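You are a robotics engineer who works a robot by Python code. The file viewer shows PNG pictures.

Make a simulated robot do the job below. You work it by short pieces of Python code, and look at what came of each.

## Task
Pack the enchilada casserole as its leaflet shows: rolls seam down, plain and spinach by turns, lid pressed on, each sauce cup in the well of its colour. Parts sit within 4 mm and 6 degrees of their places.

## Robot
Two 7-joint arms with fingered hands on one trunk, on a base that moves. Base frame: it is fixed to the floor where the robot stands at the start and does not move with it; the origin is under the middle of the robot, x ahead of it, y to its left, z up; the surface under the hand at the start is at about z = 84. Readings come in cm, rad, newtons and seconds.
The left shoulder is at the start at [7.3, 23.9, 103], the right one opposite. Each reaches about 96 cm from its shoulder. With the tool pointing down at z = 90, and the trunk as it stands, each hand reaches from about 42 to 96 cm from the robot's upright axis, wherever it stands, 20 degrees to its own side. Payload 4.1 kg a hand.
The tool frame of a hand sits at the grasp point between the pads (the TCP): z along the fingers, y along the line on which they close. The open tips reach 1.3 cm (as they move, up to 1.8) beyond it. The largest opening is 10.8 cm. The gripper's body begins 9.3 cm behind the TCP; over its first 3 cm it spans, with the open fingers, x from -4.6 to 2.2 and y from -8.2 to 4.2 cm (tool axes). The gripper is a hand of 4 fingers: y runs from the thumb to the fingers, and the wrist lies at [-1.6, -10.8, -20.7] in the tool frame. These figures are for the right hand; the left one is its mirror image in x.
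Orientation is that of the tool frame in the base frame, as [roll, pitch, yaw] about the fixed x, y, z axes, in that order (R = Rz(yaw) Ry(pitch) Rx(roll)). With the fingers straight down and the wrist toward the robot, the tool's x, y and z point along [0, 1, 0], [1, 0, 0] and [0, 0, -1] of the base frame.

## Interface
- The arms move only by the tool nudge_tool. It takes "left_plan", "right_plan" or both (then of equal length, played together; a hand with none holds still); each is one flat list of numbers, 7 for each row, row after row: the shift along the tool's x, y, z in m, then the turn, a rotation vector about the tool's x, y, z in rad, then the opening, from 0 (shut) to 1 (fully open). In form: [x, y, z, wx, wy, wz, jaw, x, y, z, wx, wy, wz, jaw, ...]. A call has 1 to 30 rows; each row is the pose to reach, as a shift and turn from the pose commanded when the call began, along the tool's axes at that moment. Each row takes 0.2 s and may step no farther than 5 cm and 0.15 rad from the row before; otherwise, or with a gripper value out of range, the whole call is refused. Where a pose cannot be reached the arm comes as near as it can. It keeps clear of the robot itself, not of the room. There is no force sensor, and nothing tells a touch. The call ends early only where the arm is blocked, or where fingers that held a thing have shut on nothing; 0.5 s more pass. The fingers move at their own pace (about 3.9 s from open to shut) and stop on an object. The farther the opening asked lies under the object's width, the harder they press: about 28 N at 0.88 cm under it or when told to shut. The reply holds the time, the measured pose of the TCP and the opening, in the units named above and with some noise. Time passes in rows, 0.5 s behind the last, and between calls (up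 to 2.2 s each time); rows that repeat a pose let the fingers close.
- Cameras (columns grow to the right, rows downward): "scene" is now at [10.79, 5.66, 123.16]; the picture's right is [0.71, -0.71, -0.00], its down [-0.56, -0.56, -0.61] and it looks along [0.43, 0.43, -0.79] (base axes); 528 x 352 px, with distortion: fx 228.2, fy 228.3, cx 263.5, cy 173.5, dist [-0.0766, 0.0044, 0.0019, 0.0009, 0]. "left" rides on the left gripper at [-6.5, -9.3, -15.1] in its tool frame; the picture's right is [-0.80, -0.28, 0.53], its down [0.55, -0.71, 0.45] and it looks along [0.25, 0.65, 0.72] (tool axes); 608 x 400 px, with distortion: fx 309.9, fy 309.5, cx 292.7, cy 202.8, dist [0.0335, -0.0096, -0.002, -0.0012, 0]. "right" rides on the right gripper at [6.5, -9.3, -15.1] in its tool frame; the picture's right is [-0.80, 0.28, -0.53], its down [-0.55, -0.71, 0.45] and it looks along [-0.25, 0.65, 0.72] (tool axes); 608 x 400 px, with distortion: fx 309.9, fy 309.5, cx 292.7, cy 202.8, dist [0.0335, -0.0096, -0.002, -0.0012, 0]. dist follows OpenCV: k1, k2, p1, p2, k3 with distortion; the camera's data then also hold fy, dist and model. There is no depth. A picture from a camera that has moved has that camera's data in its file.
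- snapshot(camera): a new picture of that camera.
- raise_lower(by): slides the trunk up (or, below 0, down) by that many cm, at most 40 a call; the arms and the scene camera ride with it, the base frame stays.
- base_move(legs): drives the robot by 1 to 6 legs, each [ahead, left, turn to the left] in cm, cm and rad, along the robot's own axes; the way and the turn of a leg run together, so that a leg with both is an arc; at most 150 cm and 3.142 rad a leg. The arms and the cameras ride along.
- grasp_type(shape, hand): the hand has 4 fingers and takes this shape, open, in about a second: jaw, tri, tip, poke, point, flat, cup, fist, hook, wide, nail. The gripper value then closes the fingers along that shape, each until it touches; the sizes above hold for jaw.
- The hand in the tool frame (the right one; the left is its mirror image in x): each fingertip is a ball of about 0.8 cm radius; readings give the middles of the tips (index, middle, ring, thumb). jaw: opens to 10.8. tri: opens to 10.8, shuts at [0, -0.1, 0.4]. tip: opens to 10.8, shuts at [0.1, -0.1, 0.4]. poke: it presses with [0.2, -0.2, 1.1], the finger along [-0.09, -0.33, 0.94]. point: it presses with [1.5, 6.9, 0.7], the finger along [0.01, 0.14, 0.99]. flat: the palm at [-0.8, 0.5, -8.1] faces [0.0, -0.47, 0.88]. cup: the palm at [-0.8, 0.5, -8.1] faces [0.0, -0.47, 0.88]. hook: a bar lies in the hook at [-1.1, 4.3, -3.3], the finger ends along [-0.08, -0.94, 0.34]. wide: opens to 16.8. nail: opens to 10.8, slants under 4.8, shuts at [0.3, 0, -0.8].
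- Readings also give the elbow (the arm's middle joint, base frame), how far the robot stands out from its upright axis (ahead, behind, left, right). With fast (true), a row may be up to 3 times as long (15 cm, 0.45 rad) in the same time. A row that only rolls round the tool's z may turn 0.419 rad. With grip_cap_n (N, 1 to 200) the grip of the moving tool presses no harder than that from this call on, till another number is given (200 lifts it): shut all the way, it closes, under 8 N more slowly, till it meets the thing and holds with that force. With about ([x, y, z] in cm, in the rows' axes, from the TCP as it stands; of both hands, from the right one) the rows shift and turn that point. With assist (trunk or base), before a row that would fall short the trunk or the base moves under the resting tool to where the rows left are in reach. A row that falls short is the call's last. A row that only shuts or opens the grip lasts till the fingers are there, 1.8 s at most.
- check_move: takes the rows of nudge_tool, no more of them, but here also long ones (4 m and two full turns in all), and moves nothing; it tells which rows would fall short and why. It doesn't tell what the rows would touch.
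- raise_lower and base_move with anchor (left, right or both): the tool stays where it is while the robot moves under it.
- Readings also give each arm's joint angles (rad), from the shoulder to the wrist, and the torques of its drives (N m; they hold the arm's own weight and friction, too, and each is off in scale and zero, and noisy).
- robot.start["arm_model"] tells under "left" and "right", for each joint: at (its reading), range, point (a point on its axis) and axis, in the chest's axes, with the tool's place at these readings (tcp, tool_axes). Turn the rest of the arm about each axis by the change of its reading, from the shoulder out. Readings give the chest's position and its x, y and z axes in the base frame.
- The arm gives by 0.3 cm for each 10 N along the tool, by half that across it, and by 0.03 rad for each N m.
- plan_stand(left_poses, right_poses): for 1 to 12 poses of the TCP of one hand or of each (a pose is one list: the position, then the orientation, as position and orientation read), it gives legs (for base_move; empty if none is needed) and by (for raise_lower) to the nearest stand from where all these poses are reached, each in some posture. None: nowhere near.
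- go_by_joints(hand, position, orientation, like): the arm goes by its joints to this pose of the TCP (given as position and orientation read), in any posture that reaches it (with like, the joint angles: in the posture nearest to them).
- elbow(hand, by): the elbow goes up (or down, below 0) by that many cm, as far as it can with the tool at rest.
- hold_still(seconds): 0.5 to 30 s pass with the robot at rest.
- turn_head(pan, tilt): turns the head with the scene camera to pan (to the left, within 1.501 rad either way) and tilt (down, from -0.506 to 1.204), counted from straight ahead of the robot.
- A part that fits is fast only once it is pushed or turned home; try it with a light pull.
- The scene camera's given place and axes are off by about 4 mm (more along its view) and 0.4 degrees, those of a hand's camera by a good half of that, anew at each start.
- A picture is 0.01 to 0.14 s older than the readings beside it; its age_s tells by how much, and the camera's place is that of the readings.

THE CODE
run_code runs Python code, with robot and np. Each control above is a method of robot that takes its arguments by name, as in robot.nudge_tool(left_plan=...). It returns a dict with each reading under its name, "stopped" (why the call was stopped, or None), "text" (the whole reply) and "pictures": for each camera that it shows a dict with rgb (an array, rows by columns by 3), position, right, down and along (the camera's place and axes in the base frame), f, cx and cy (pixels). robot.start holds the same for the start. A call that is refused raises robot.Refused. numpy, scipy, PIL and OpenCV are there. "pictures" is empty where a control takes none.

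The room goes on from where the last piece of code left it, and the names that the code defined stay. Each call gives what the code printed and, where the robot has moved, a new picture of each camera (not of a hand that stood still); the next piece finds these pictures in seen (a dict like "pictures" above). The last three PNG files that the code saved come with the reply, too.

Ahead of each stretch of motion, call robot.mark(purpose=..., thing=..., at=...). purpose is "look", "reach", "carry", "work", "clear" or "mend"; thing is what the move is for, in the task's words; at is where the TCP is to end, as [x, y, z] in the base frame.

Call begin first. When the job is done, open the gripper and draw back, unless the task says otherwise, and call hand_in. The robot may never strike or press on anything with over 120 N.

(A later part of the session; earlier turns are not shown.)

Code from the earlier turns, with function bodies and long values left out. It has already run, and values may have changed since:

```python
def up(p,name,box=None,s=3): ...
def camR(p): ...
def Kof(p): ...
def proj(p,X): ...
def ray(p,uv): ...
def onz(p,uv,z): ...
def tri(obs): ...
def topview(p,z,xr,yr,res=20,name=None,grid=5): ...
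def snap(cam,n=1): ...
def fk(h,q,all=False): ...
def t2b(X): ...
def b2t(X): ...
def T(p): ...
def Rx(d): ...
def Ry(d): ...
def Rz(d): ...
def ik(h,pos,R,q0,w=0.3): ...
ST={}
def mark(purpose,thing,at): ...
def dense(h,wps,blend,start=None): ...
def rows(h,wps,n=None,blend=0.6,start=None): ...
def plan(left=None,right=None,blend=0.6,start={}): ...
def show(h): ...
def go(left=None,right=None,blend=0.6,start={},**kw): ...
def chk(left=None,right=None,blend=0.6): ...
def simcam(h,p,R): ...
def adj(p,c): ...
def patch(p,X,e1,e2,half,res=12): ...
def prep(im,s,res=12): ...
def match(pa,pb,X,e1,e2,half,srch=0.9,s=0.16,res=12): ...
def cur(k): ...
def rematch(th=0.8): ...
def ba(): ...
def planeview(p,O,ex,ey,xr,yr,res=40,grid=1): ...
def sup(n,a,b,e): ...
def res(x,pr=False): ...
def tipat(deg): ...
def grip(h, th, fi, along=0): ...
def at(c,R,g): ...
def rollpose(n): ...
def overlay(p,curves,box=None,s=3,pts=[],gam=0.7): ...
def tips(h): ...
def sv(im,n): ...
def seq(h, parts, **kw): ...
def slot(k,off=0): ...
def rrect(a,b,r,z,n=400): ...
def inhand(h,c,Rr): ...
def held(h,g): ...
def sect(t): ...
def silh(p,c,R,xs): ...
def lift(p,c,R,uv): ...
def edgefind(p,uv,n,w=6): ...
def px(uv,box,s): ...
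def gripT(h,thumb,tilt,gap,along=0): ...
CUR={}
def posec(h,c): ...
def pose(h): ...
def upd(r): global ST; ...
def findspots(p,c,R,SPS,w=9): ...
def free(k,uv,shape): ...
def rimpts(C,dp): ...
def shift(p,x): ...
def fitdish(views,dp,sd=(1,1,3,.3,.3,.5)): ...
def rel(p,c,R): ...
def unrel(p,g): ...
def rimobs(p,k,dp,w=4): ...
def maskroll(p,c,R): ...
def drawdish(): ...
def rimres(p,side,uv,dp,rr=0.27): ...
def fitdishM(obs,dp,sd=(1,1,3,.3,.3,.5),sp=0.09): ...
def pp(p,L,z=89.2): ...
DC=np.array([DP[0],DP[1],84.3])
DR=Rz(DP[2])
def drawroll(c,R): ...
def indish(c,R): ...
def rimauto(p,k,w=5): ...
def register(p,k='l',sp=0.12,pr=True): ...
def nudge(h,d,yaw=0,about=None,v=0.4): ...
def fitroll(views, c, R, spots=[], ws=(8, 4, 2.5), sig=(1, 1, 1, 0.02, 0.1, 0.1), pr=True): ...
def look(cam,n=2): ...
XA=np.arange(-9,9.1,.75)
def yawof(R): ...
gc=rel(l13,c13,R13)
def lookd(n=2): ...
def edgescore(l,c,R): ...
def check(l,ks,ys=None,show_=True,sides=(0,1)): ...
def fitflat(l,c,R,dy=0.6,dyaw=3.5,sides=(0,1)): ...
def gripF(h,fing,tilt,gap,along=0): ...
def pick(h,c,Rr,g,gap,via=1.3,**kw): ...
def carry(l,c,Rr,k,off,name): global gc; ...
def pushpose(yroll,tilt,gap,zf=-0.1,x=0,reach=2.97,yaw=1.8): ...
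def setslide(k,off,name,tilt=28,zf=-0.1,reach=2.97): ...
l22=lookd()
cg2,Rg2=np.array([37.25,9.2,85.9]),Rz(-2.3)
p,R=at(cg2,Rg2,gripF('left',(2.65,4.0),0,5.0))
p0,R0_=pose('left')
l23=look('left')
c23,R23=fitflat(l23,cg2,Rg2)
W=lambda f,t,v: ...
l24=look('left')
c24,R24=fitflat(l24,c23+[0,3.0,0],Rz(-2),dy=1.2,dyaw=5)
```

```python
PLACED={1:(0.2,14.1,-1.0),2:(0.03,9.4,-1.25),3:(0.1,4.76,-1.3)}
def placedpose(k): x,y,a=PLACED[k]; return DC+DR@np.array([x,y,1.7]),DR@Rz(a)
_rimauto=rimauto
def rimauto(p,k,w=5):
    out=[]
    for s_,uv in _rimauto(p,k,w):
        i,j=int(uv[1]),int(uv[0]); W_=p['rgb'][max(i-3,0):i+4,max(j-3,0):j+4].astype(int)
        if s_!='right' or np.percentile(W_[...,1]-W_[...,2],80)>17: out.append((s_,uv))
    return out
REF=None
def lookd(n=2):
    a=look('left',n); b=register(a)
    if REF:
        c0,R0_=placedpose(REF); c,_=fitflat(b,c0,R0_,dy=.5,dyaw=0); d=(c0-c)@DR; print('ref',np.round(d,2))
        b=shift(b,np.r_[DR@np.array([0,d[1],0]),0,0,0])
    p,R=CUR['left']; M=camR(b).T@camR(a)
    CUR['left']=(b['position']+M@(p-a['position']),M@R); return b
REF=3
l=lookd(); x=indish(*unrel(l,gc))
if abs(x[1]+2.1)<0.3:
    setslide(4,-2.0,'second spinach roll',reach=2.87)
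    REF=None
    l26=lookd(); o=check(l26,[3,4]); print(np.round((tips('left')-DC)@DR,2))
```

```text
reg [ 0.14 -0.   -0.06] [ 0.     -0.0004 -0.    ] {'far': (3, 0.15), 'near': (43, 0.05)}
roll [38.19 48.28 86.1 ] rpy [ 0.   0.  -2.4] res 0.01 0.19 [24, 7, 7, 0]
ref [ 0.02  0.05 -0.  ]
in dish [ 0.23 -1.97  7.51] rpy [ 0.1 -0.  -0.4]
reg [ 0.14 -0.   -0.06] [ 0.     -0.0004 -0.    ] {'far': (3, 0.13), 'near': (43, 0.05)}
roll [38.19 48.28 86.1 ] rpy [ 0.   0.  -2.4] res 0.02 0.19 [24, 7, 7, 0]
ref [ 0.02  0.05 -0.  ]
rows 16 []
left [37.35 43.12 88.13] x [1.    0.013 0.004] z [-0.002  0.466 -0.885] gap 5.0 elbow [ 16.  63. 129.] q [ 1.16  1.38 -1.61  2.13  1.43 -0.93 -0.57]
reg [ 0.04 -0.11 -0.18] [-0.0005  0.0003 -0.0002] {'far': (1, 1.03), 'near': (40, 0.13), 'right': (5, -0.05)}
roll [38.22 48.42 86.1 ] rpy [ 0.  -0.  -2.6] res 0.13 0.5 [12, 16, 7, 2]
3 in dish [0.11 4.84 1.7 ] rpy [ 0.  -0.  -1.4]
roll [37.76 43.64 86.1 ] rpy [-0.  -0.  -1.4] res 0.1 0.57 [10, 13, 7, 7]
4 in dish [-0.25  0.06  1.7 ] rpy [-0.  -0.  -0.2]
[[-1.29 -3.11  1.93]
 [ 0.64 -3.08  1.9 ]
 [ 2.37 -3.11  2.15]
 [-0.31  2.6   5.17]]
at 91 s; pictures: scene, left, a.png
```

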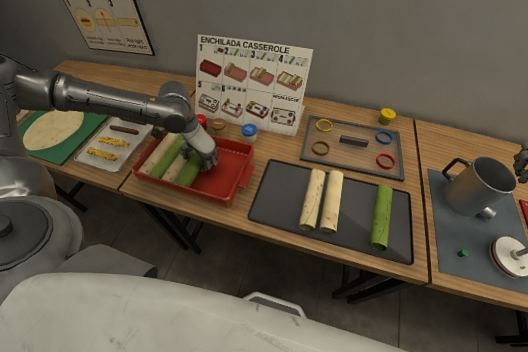

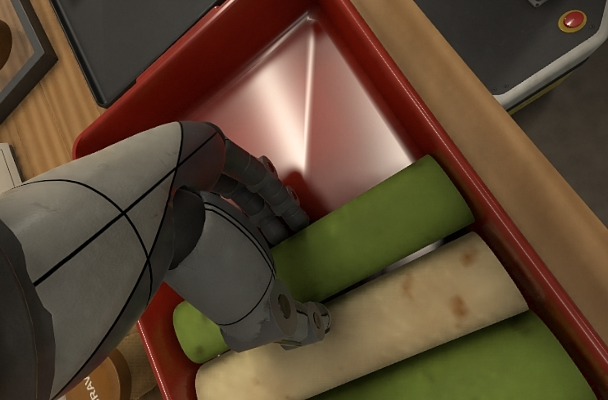

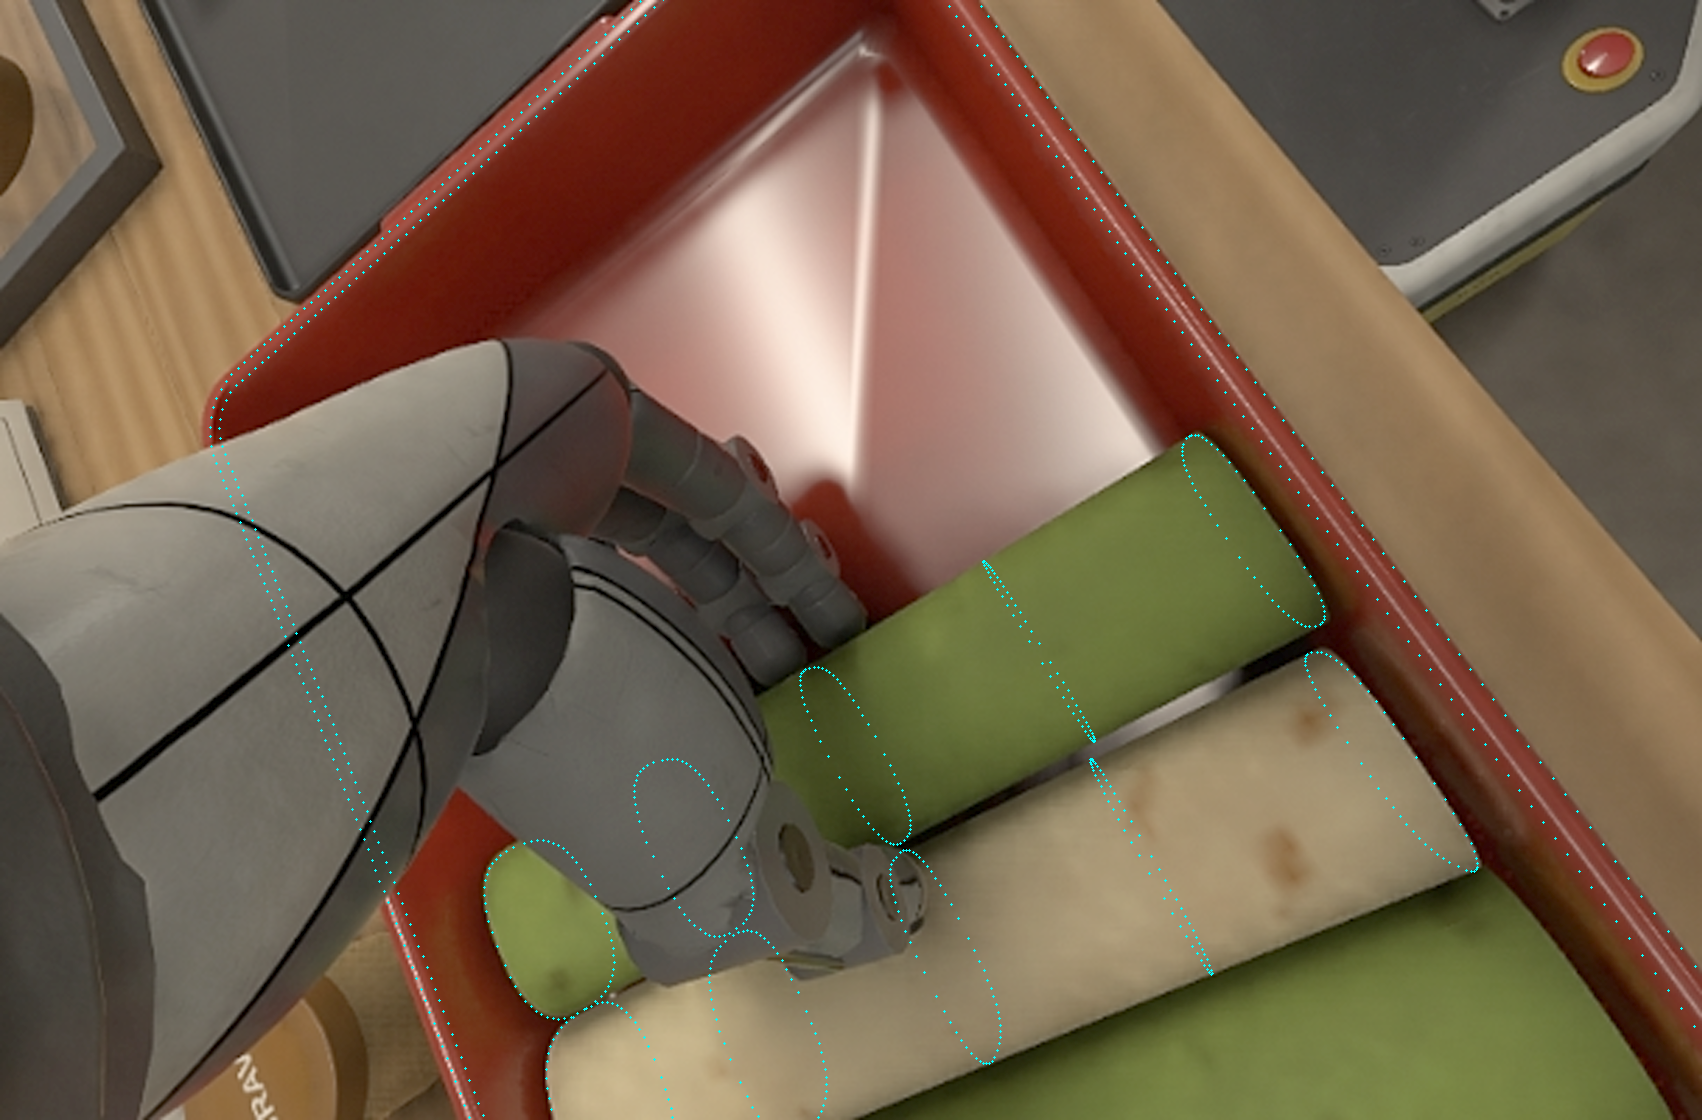

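```python
PLACED[4]=(-0.25,0.02,-0.2)
HC=np.array([38,6,114.]); HU=Rx(100); HD=Rx(-80)
cP3,RP3=rollpose('P3'); cP3[2]=85.9
gR=gripT('right',(2.85,4.0),5,5.0,3.65); pR,RRr=at(cP3,RP3,gR)
gL=gripF('left',(3.5,1.4),-14,5.8,-2.25); pLh,RLh=at(HC,HD,gL)
p0,R0_=pose('left')
wl=[(p0+[0,-0.8,1.2],R0_,5.0,1.2),(p0+[0,-2,7],R0_,5.2,3),(pLh+[0,27,-2],Rx(40)@RLh,5.8)]
wr=[(pR+[0,-6,6],RRr,5.0),(pR,RRr,5.0,2.0)]
chk(left=wl,right=wr)
ch=np.array([-11.6,6.1,125.9])
for h,pp_,RR_ in [('left',pLh,RLh),('right',*at(HC,HU,gripT('right',(3.3,0.5),5,5.0,3.65)))]:
    q,e,m,el=ik(h,pp_-ch,RR_,np.array([0.3,0.3,-0.2,1.9,2.1,-1.0,-1.1])); print(h,pp_,np.round(q,2),e,m,el+ch,fk(h,q,True)[2][5]+ch)
```

```text
16 every row is in reach
left fingertips at the last pose, as now bent (base frame): [[19.4, 42.7, 114.3], [21.1, 43.5, 114.3], [22.7, 44.4, 114.4], [18.9, 46.8, 109.1]]
right fingertips at the last pose, as now bent (base frame): [[33.0, 22.4, 89.4], [34.7, 23.2, 89.4], [36.3, 23.9, 89.8], [36.8, 16.5, 90.1]]
left [ 35.4          6.8620107  113.97453283] [ 0.19  0.11 -0.    2.02  2.28 -1.09 -1.13] 0.0011444385437742659 0.4964400305936212 [ 5.8606025  33.66292074 89.27759665] [ 37.01715971  26.75176603 101.72648702]
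right [ 41.3          5.44435301 113.92024832] [ 0.33  0.08  0.05  1.82  2.28 -1.15 -1.17] 0.0014691862339529936 0.4789668444566373 [ 10.88697331 -20.16301801  90.78009449] [ 42.92572045 -14.2225554  101.34105523]
at 91 s; pictures: scene
```

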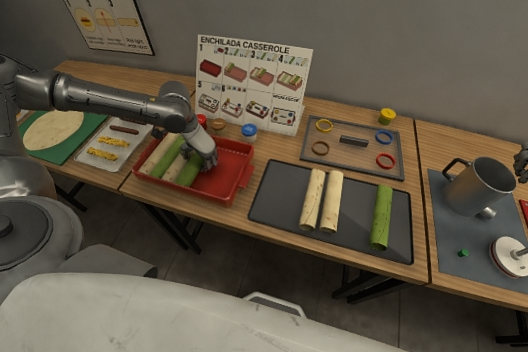

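```python
mark('reach','seam-up plain roll',pR+[0,1,-3.5])
go(left=wl,right=wr); print(pR)
UP=Rx(180)
r27=look('right'); s27=look('scene'); c27,R27=fitflat(r27,cP3,RP3@UP,dy=.3,dyaw=1.4)
sv(overlay(r27,drawroll(c27,R27),(0,0,608,400),2.5,tips('right')),'a.png')
sv(planeview(s27,(DC[0],DC[1],87.6),-DR[:,1],DR[:,0],(-21,21),(-13,13),30),'b.png')
```

```text
rows 16 ["left joints allow a turn about the tool's z of: [2.269, -1.396]", "right joints allow a turn about the tool's z of: [1.92, -3.142]"]
left [ 35.41  33.98 111.9 ] x [ 1.     0.008 -0.002] z [ 0.005 -0.81  -0.587] gap 5.69 elbow [  4.  66. 117.] q [ 0.26  1.29 -0.13  1.84  2.86 -1.19 -1.38]
right [40.02  4.37 90.09] x [-1.    -0.001 -0.001] z [ 0.001 -0.088 -0.996] gap 5.1 elbow [ 23. -33. 103.] q [ 0.73  0.55 -0.83  2.03  1.14 -1.38 -0.28]
[40.05121377  4.35930604 89.96105419]
roll [36.81  4.01 85.9 ] rpy [-180.     0.    -0.2] res 0.15 0.35 [18, 20, 7, 0]
at 95 s; pictures: scene, right, left, a.png, b.png
```

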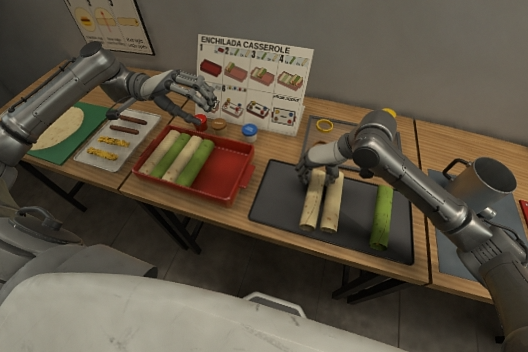

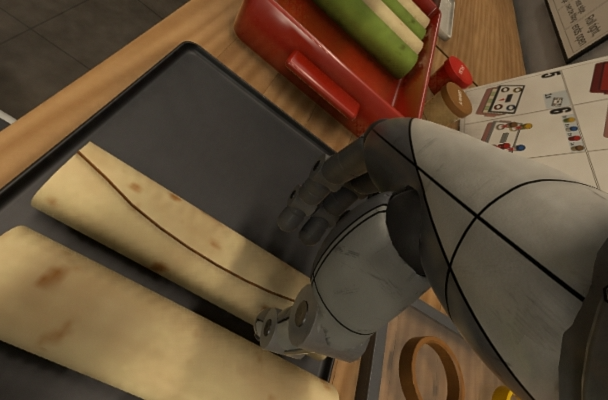

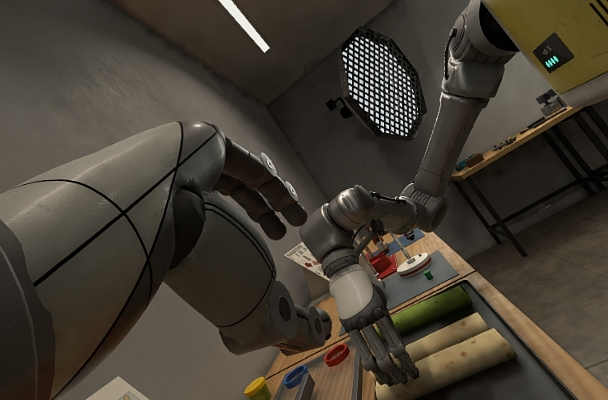

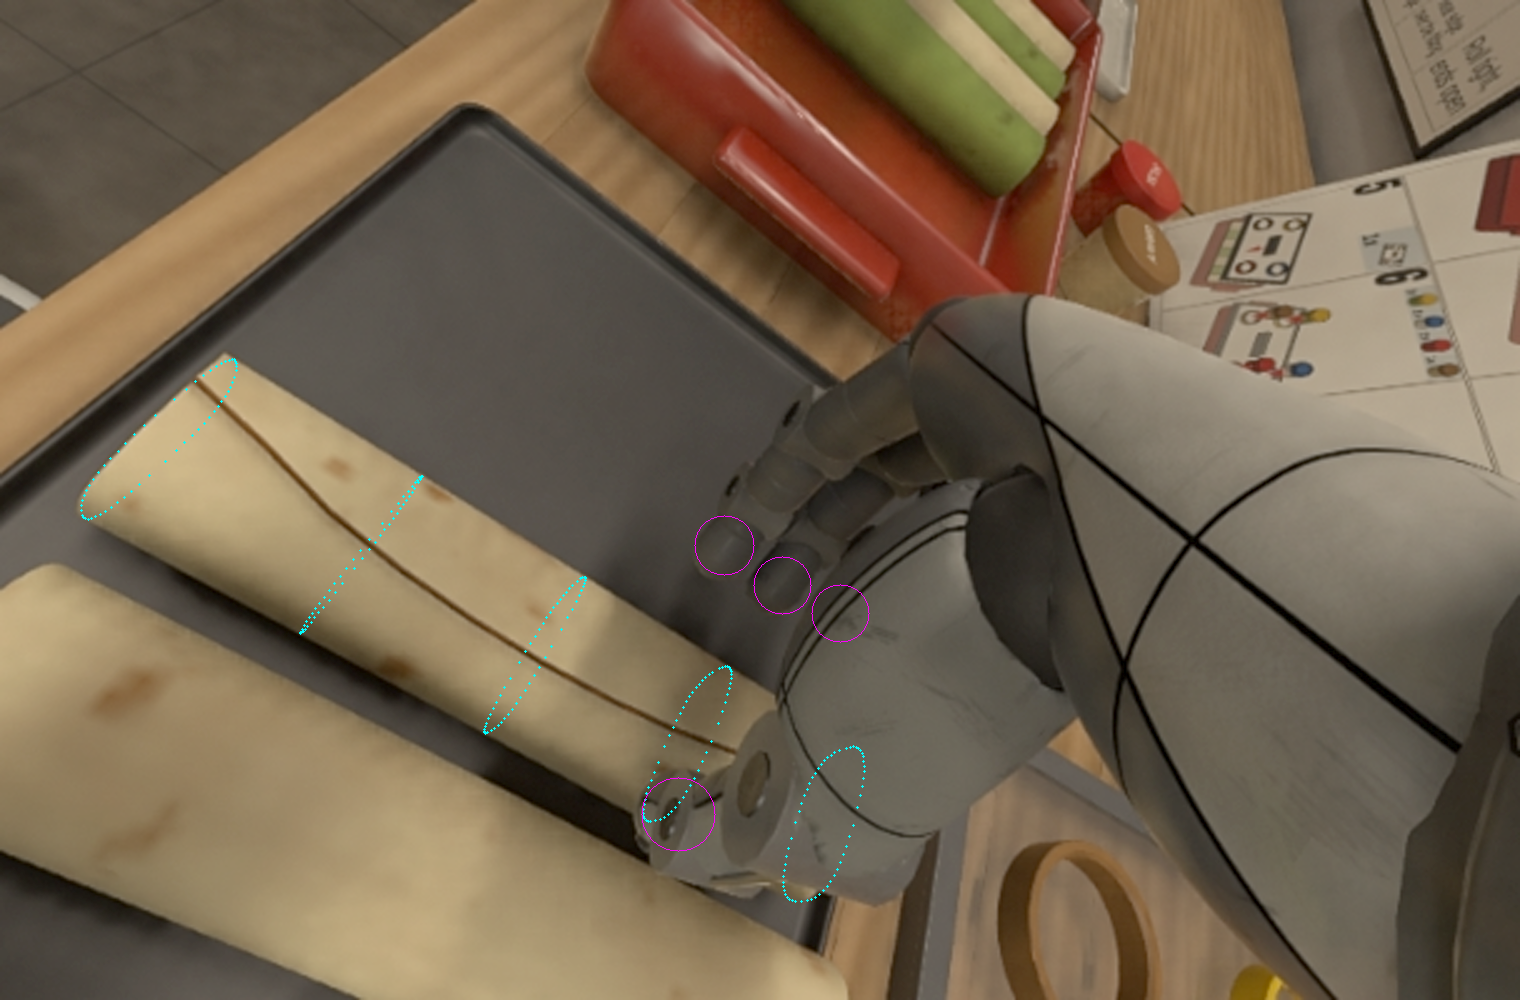

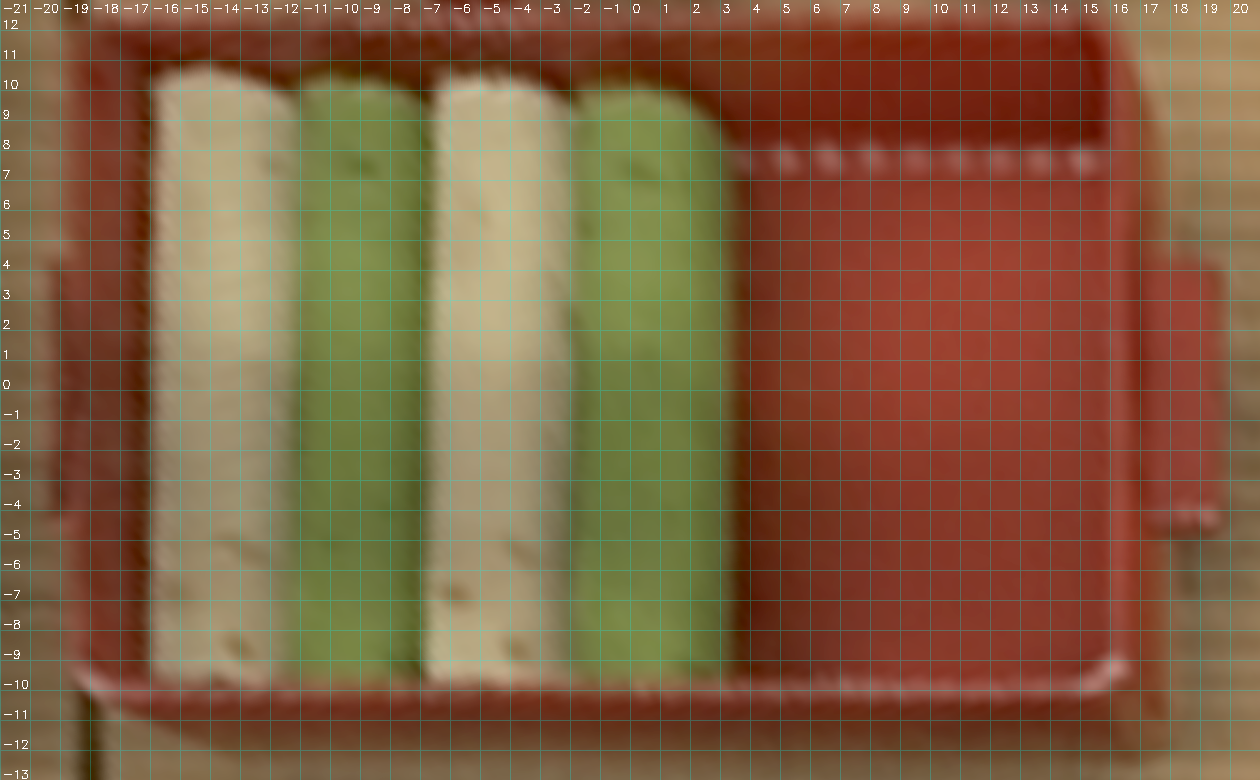

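```python
W=lambda f,t,al,v:(*at(c27,Rz(0),gripT('right',f,t,5.0,al)),5.0,v)
seq('right',[[W((2.85,1.5),8,2.6,1.1),W((1.25,1.35),6,2.6,0.7)]],blend=0.35)
r28=look('right'); print(np.round((tips('right')-c27),2)); c28,R28=fitflat(r28,c27+[0,1.0,0],Rz(4)@UP,dy=0.8,dyaw=5)
sv(overlay(r28,drawroll(c28,R28),(0,0,608,400),2.5,tips('right')),'a.png')
```

```text
rows 6 []
right [38.89  5.95 87.18] x [-1.    -0.     0.001] z [-0.001 -0.101 -0.995] gap 5.11 elbow [ 23. -31. 101.] q [ 0.7   0.51 -0.89  2.    1.07 -1.36 -0.27]
[[ 1.13  5.13  0.55]
 [ 3.06  5.06  0.62]
 [ 4.82  5.11  0.97]
 [ 2.36 -1.63  1.32]]
roll [36.45  5.14 85.9 ] rpy [-180.     0.     5.4] res 0.16 0.8 [15, 14, 7, 3]
at 97 s; pictures: scene, right, a.png
```

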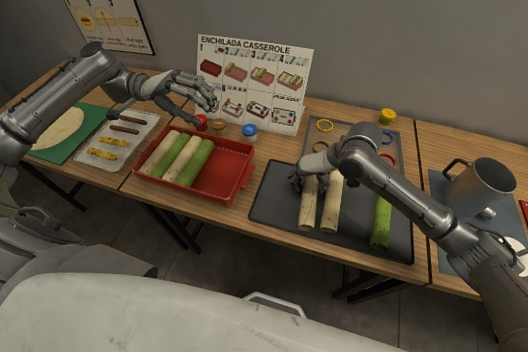

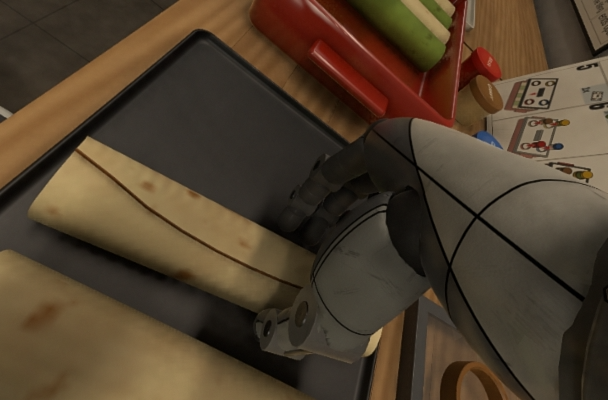

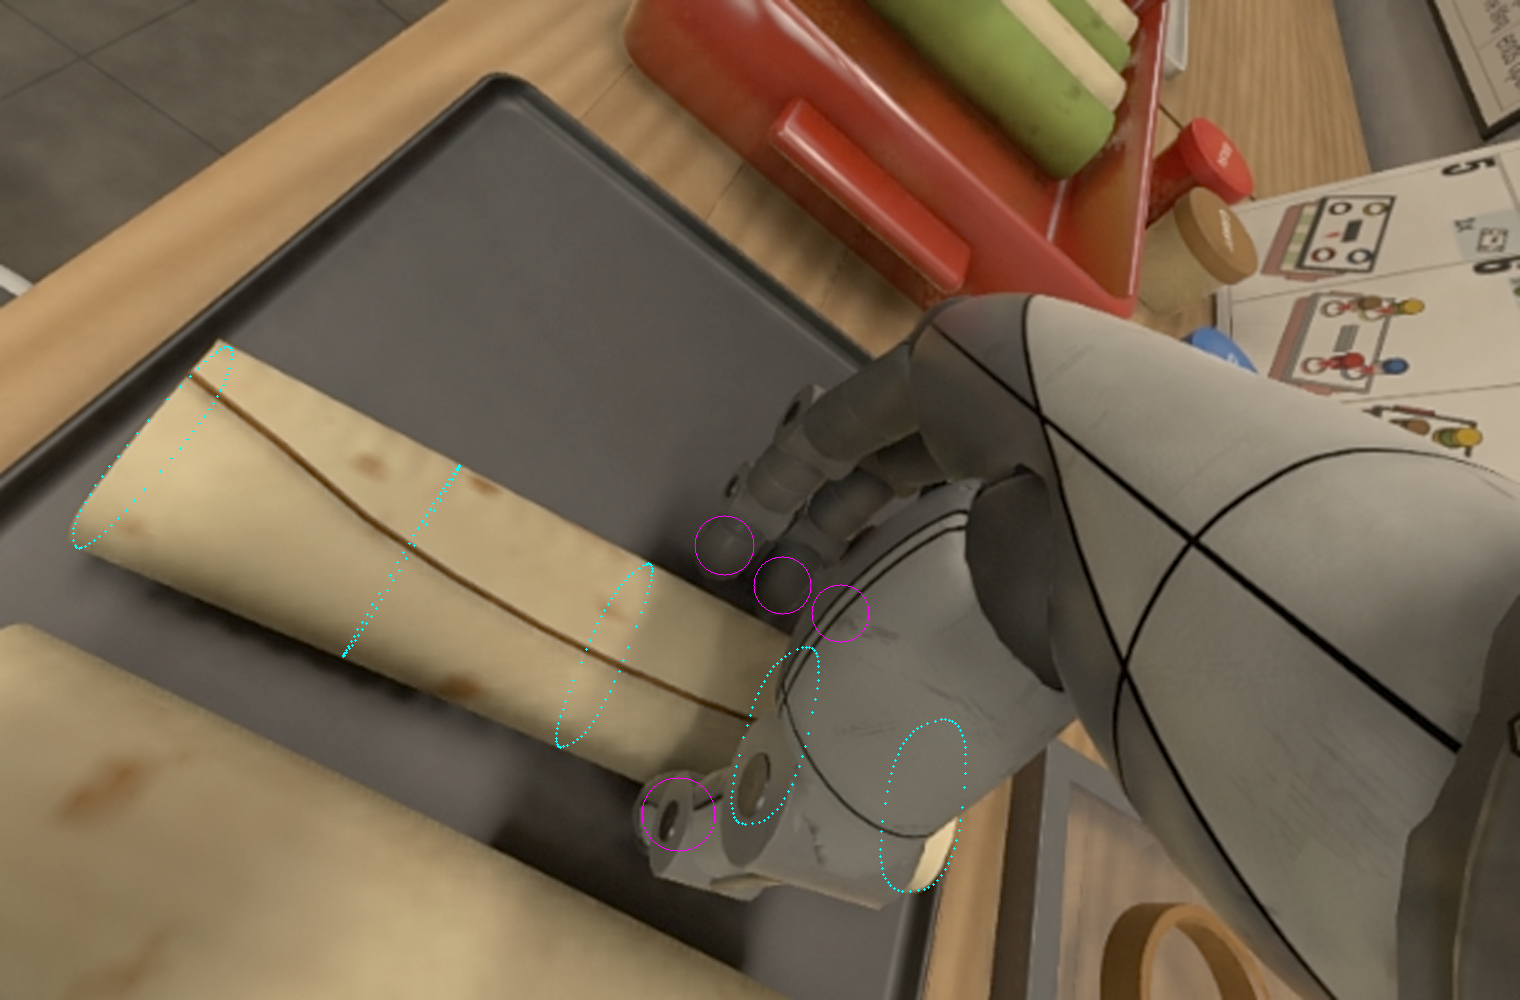

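```python
Ru=Rz(yawof(R28))
if pick('right',c28,Ru,gripT('right',(3.3,0.3),3,5.0,3.7),5.0,0.9,grip_cap_n=20):
    r29=look('right'); c29,R29=fitflat(r29,c28,R28)
    gcr=rel(r29,c29,R29); p0,R0_=pose('right'); ghr=inhand('right',c29,R29@UP)
    mark('carry','seam-up plain roll',at(HC,HU,ghr)[0])
    seq('right',[[(p0+[0,0,5],R0_,0,1.5)]]); print(ST['right_fingertips'])
    r30=look('right'); l30=look('left'); s30=look('scene'); c,Rr=unrel(r30,gcr); print(c)
    sv(np.vstack([overlay(r29,drawroll(c29,R29),(0,100,450,400),2.5,),overlay(r30,drawroll(c,Rr),(0,100,450,400),2.5,tips('right'))]),'a.png')
    sv(overlay(l30,drawroll(c,Rr),(280,200,560,400),5,tips('right')),'b.png')
```

```text
rows 3 []
right [39.77  5.58 86.35] x [-0.996 -0.093 -0.   ] z [ 0.005 -0.052 -0.999] gap 5.02 elbow [ 23. -32. 102.] q [ 0.7   0.53 -0.88  1.95  1.16 -1.31 -0.43]
err [-0.01  0.11 -0.03]
rows 1 []
right [39.77  5.58 86.33] x [-0.996 -0.093 -0.   ] z [ 0.005 -0.052 -0.999] gap 4.06 elbow [ 23. -32. 102.] q [ 0.7   0.53 -0.88  1.95  1.16 -1.31 -0.43]
[[ 2.44  2.86 -0.09]
 [ 4.37  2.93 -0.07]
 [ 6.06  2.9   0.27]
 [ 3.57 -2.84  0.24]]
roll [36.33  5.48 85.9 ] rpy [-180.     0.     5.2] res 0.15 0.6 [16, 14, 7, 1]
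rows 5 []
right [39.69  5.56 91.39] x [-0.996 -0.093 -0.004] z [ 0.009 -0.053 -0.999] gap 3.95 elbow [ 24. -32. 104.] q [ 0.76  0.55 -0.83  2.02  1.22 -1.37 -0.36]
[[0.92, 2.76, 0.38], [-0.87, 2.8, 0.4], [-2.7, 2.79, 0.01], [-0.22, -2.95, 0.35]]
[36.51230559  5.21091433 90.88958283]
at 101 s; pictures: scene, right, a.png, b.png
```

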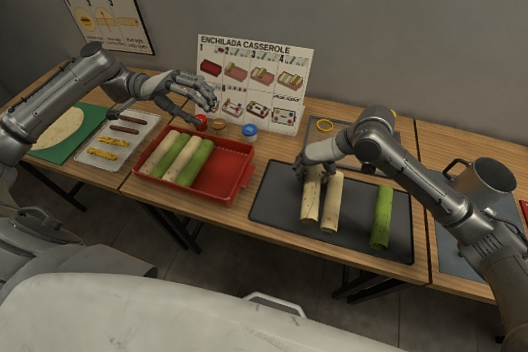

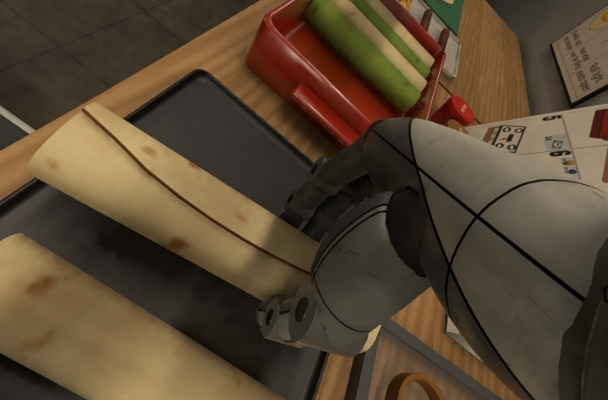

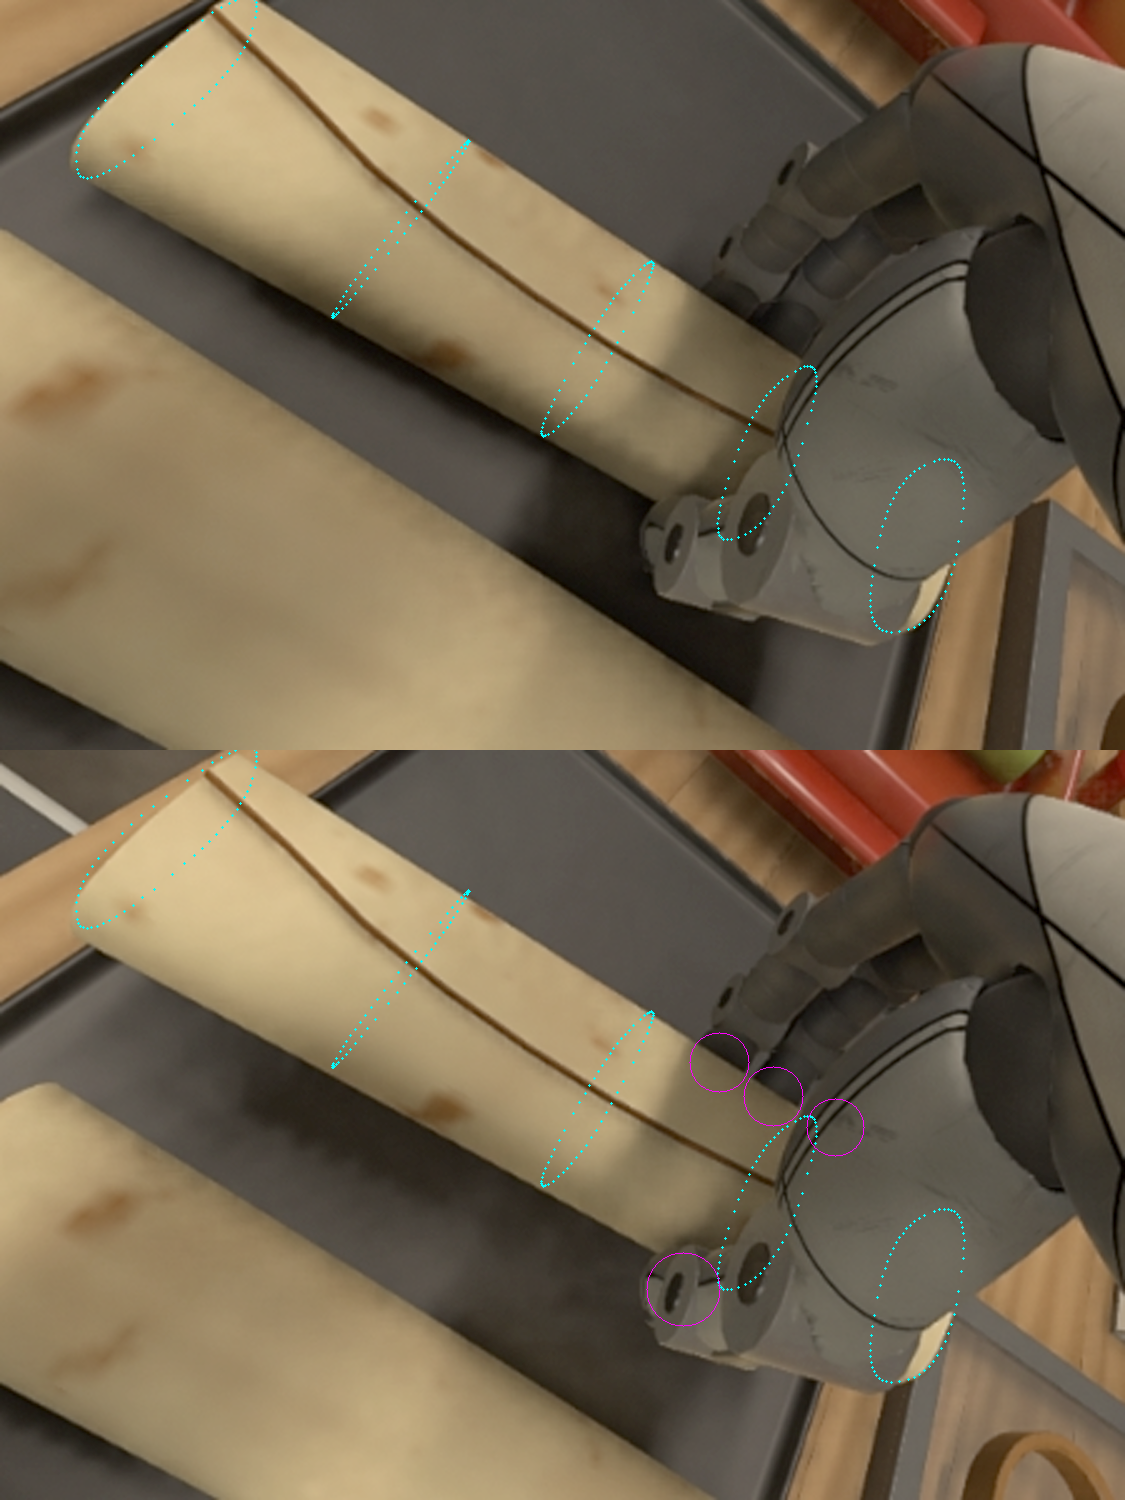

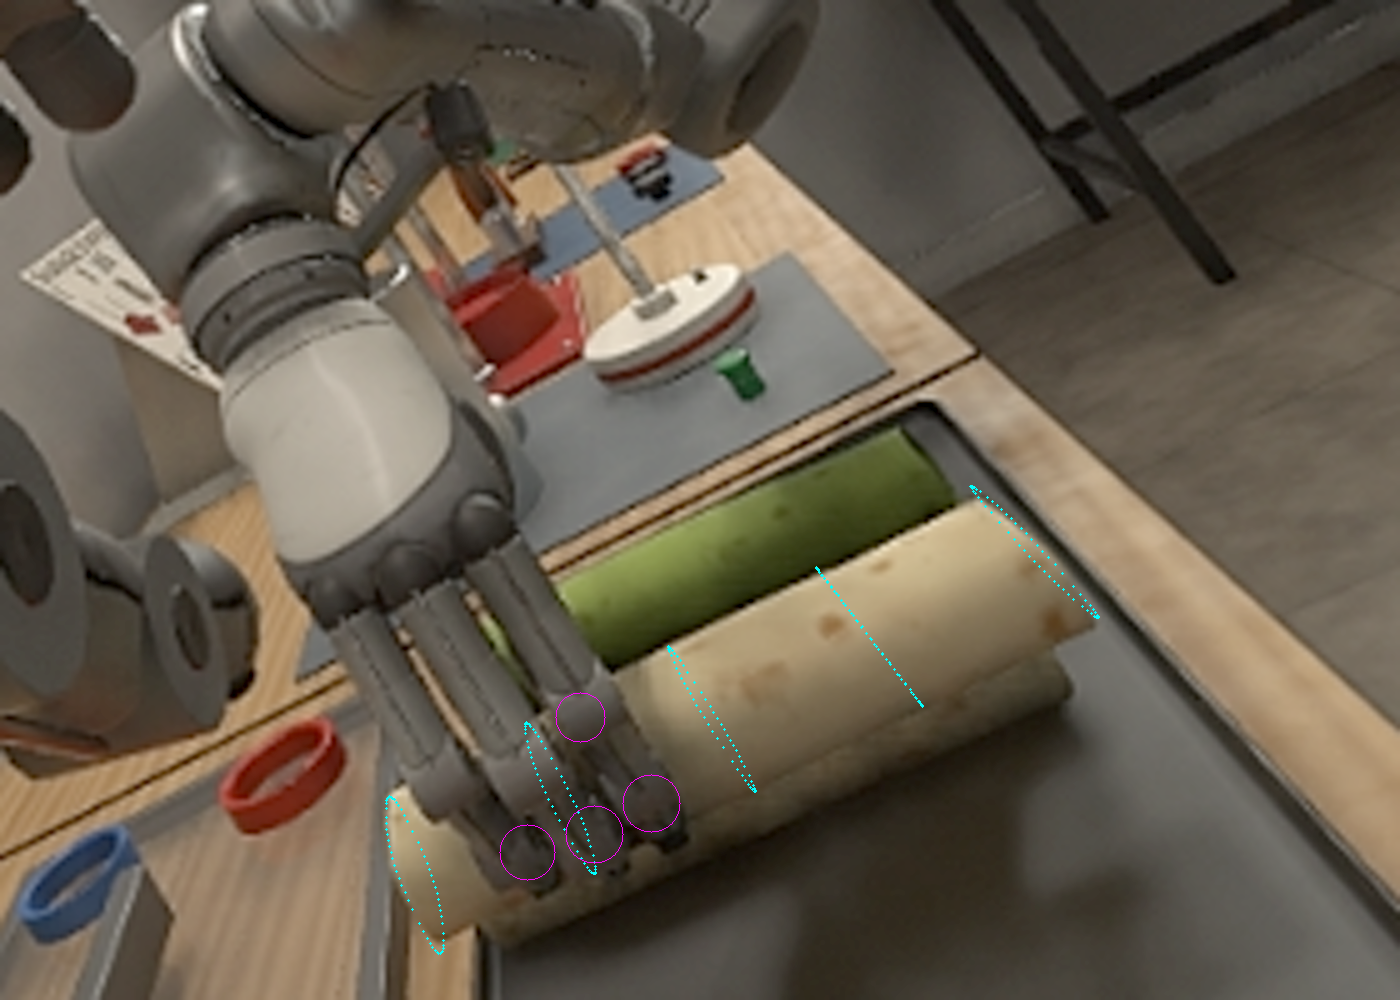

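```python
pRh,RRh=at(HC,HU,ghr)
wl=[(pLh-6*RLh[:,2],RLh,5.8)]; wr=[(pRh,RRh,0)]
pl,n=plan(wl,wr); t=robot.check_move(**pl)['text']; print(t)
if t.startswith('every row'):
    go(left=wl,right=wr); print(ST['chest position'])
    r31=look('right'); l31=look('left'); s31=look('scene'); c,Rr=unrel(r31,gcr); print(c)
    c31,R31=fitroll([(r31,XA,(0,1),(-1,)),(l31,XA[:16],(0,1),(-1,)),(s31,XA[:12],(0,1),(-1,1))],c,Rr,ws=(6,3,2))
    sv(overlay(l31,drawroll(c31,R31),None,2.5,np.vstack([tips('left'),tips('right')])),'a.png')
    sv(overlay(r31,drawroll(c31,R31),None,2.5,np.vstack([tips('left'),tips('right')])),'b.png')
    sv(overlay(s31,drawroll(c31,R31),(200,30,440,190),6,np.vstack([tips('left'),tips('right')])),'c.png')
```

```text
every row is in reach
left fingertips at the last pose, as now bent (base frame): [[26.7, 25.0, 117.4], [28.5, 25.7, 117.4], [30.0, 26.7, 117.4], [28.0, 25.1, 110.2]]
right fingertips at the last pose, as now bent (base frame): [[35.0, 20.9, 116.7], [36.6, 21.7, 116.7], [38.4, 22.0, 116.6], [35.7, 21.9, 111.0]]
rows 15 ["left joints allow a turn about the tool's z of: [2.618, -1.745]", "right joints allow a turn about the tool's z of: [4.363, -2.443]"]
left [ 35.21  12.6  113.85] x [ 1.    -0.009 -0.002] z [-0.009 -0.998  0.07 ] gap 5.69 elbow [ 5. 41. 91.] q [ 0.19  0.3   0.01  2.    2.5  -1.08 -1.2 ]
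right [ 41.21   5.48 113.87] x [-1.    -0.004 -0.002] z [-0.004  0.993  0.121] gap 3.94 elbow [ 11. -23.  91.] q [ 0.33  0.16 -0.03  1.8   2.42 -1.09 -1.28]
[-12.96, 0.88, 125.9]
[ 37.93451928   6.04570306 113.90211664]
roll [ 38.06   5.76 113.6 ] rpy [-71.4  -0.7   0.6] res 0.24 0.91 [16, 13, 7, 13, 11, 5, 12, 12, 7, 7]
at 105 s; pictures: scene, right, left, a.png, b.png, c.png
```

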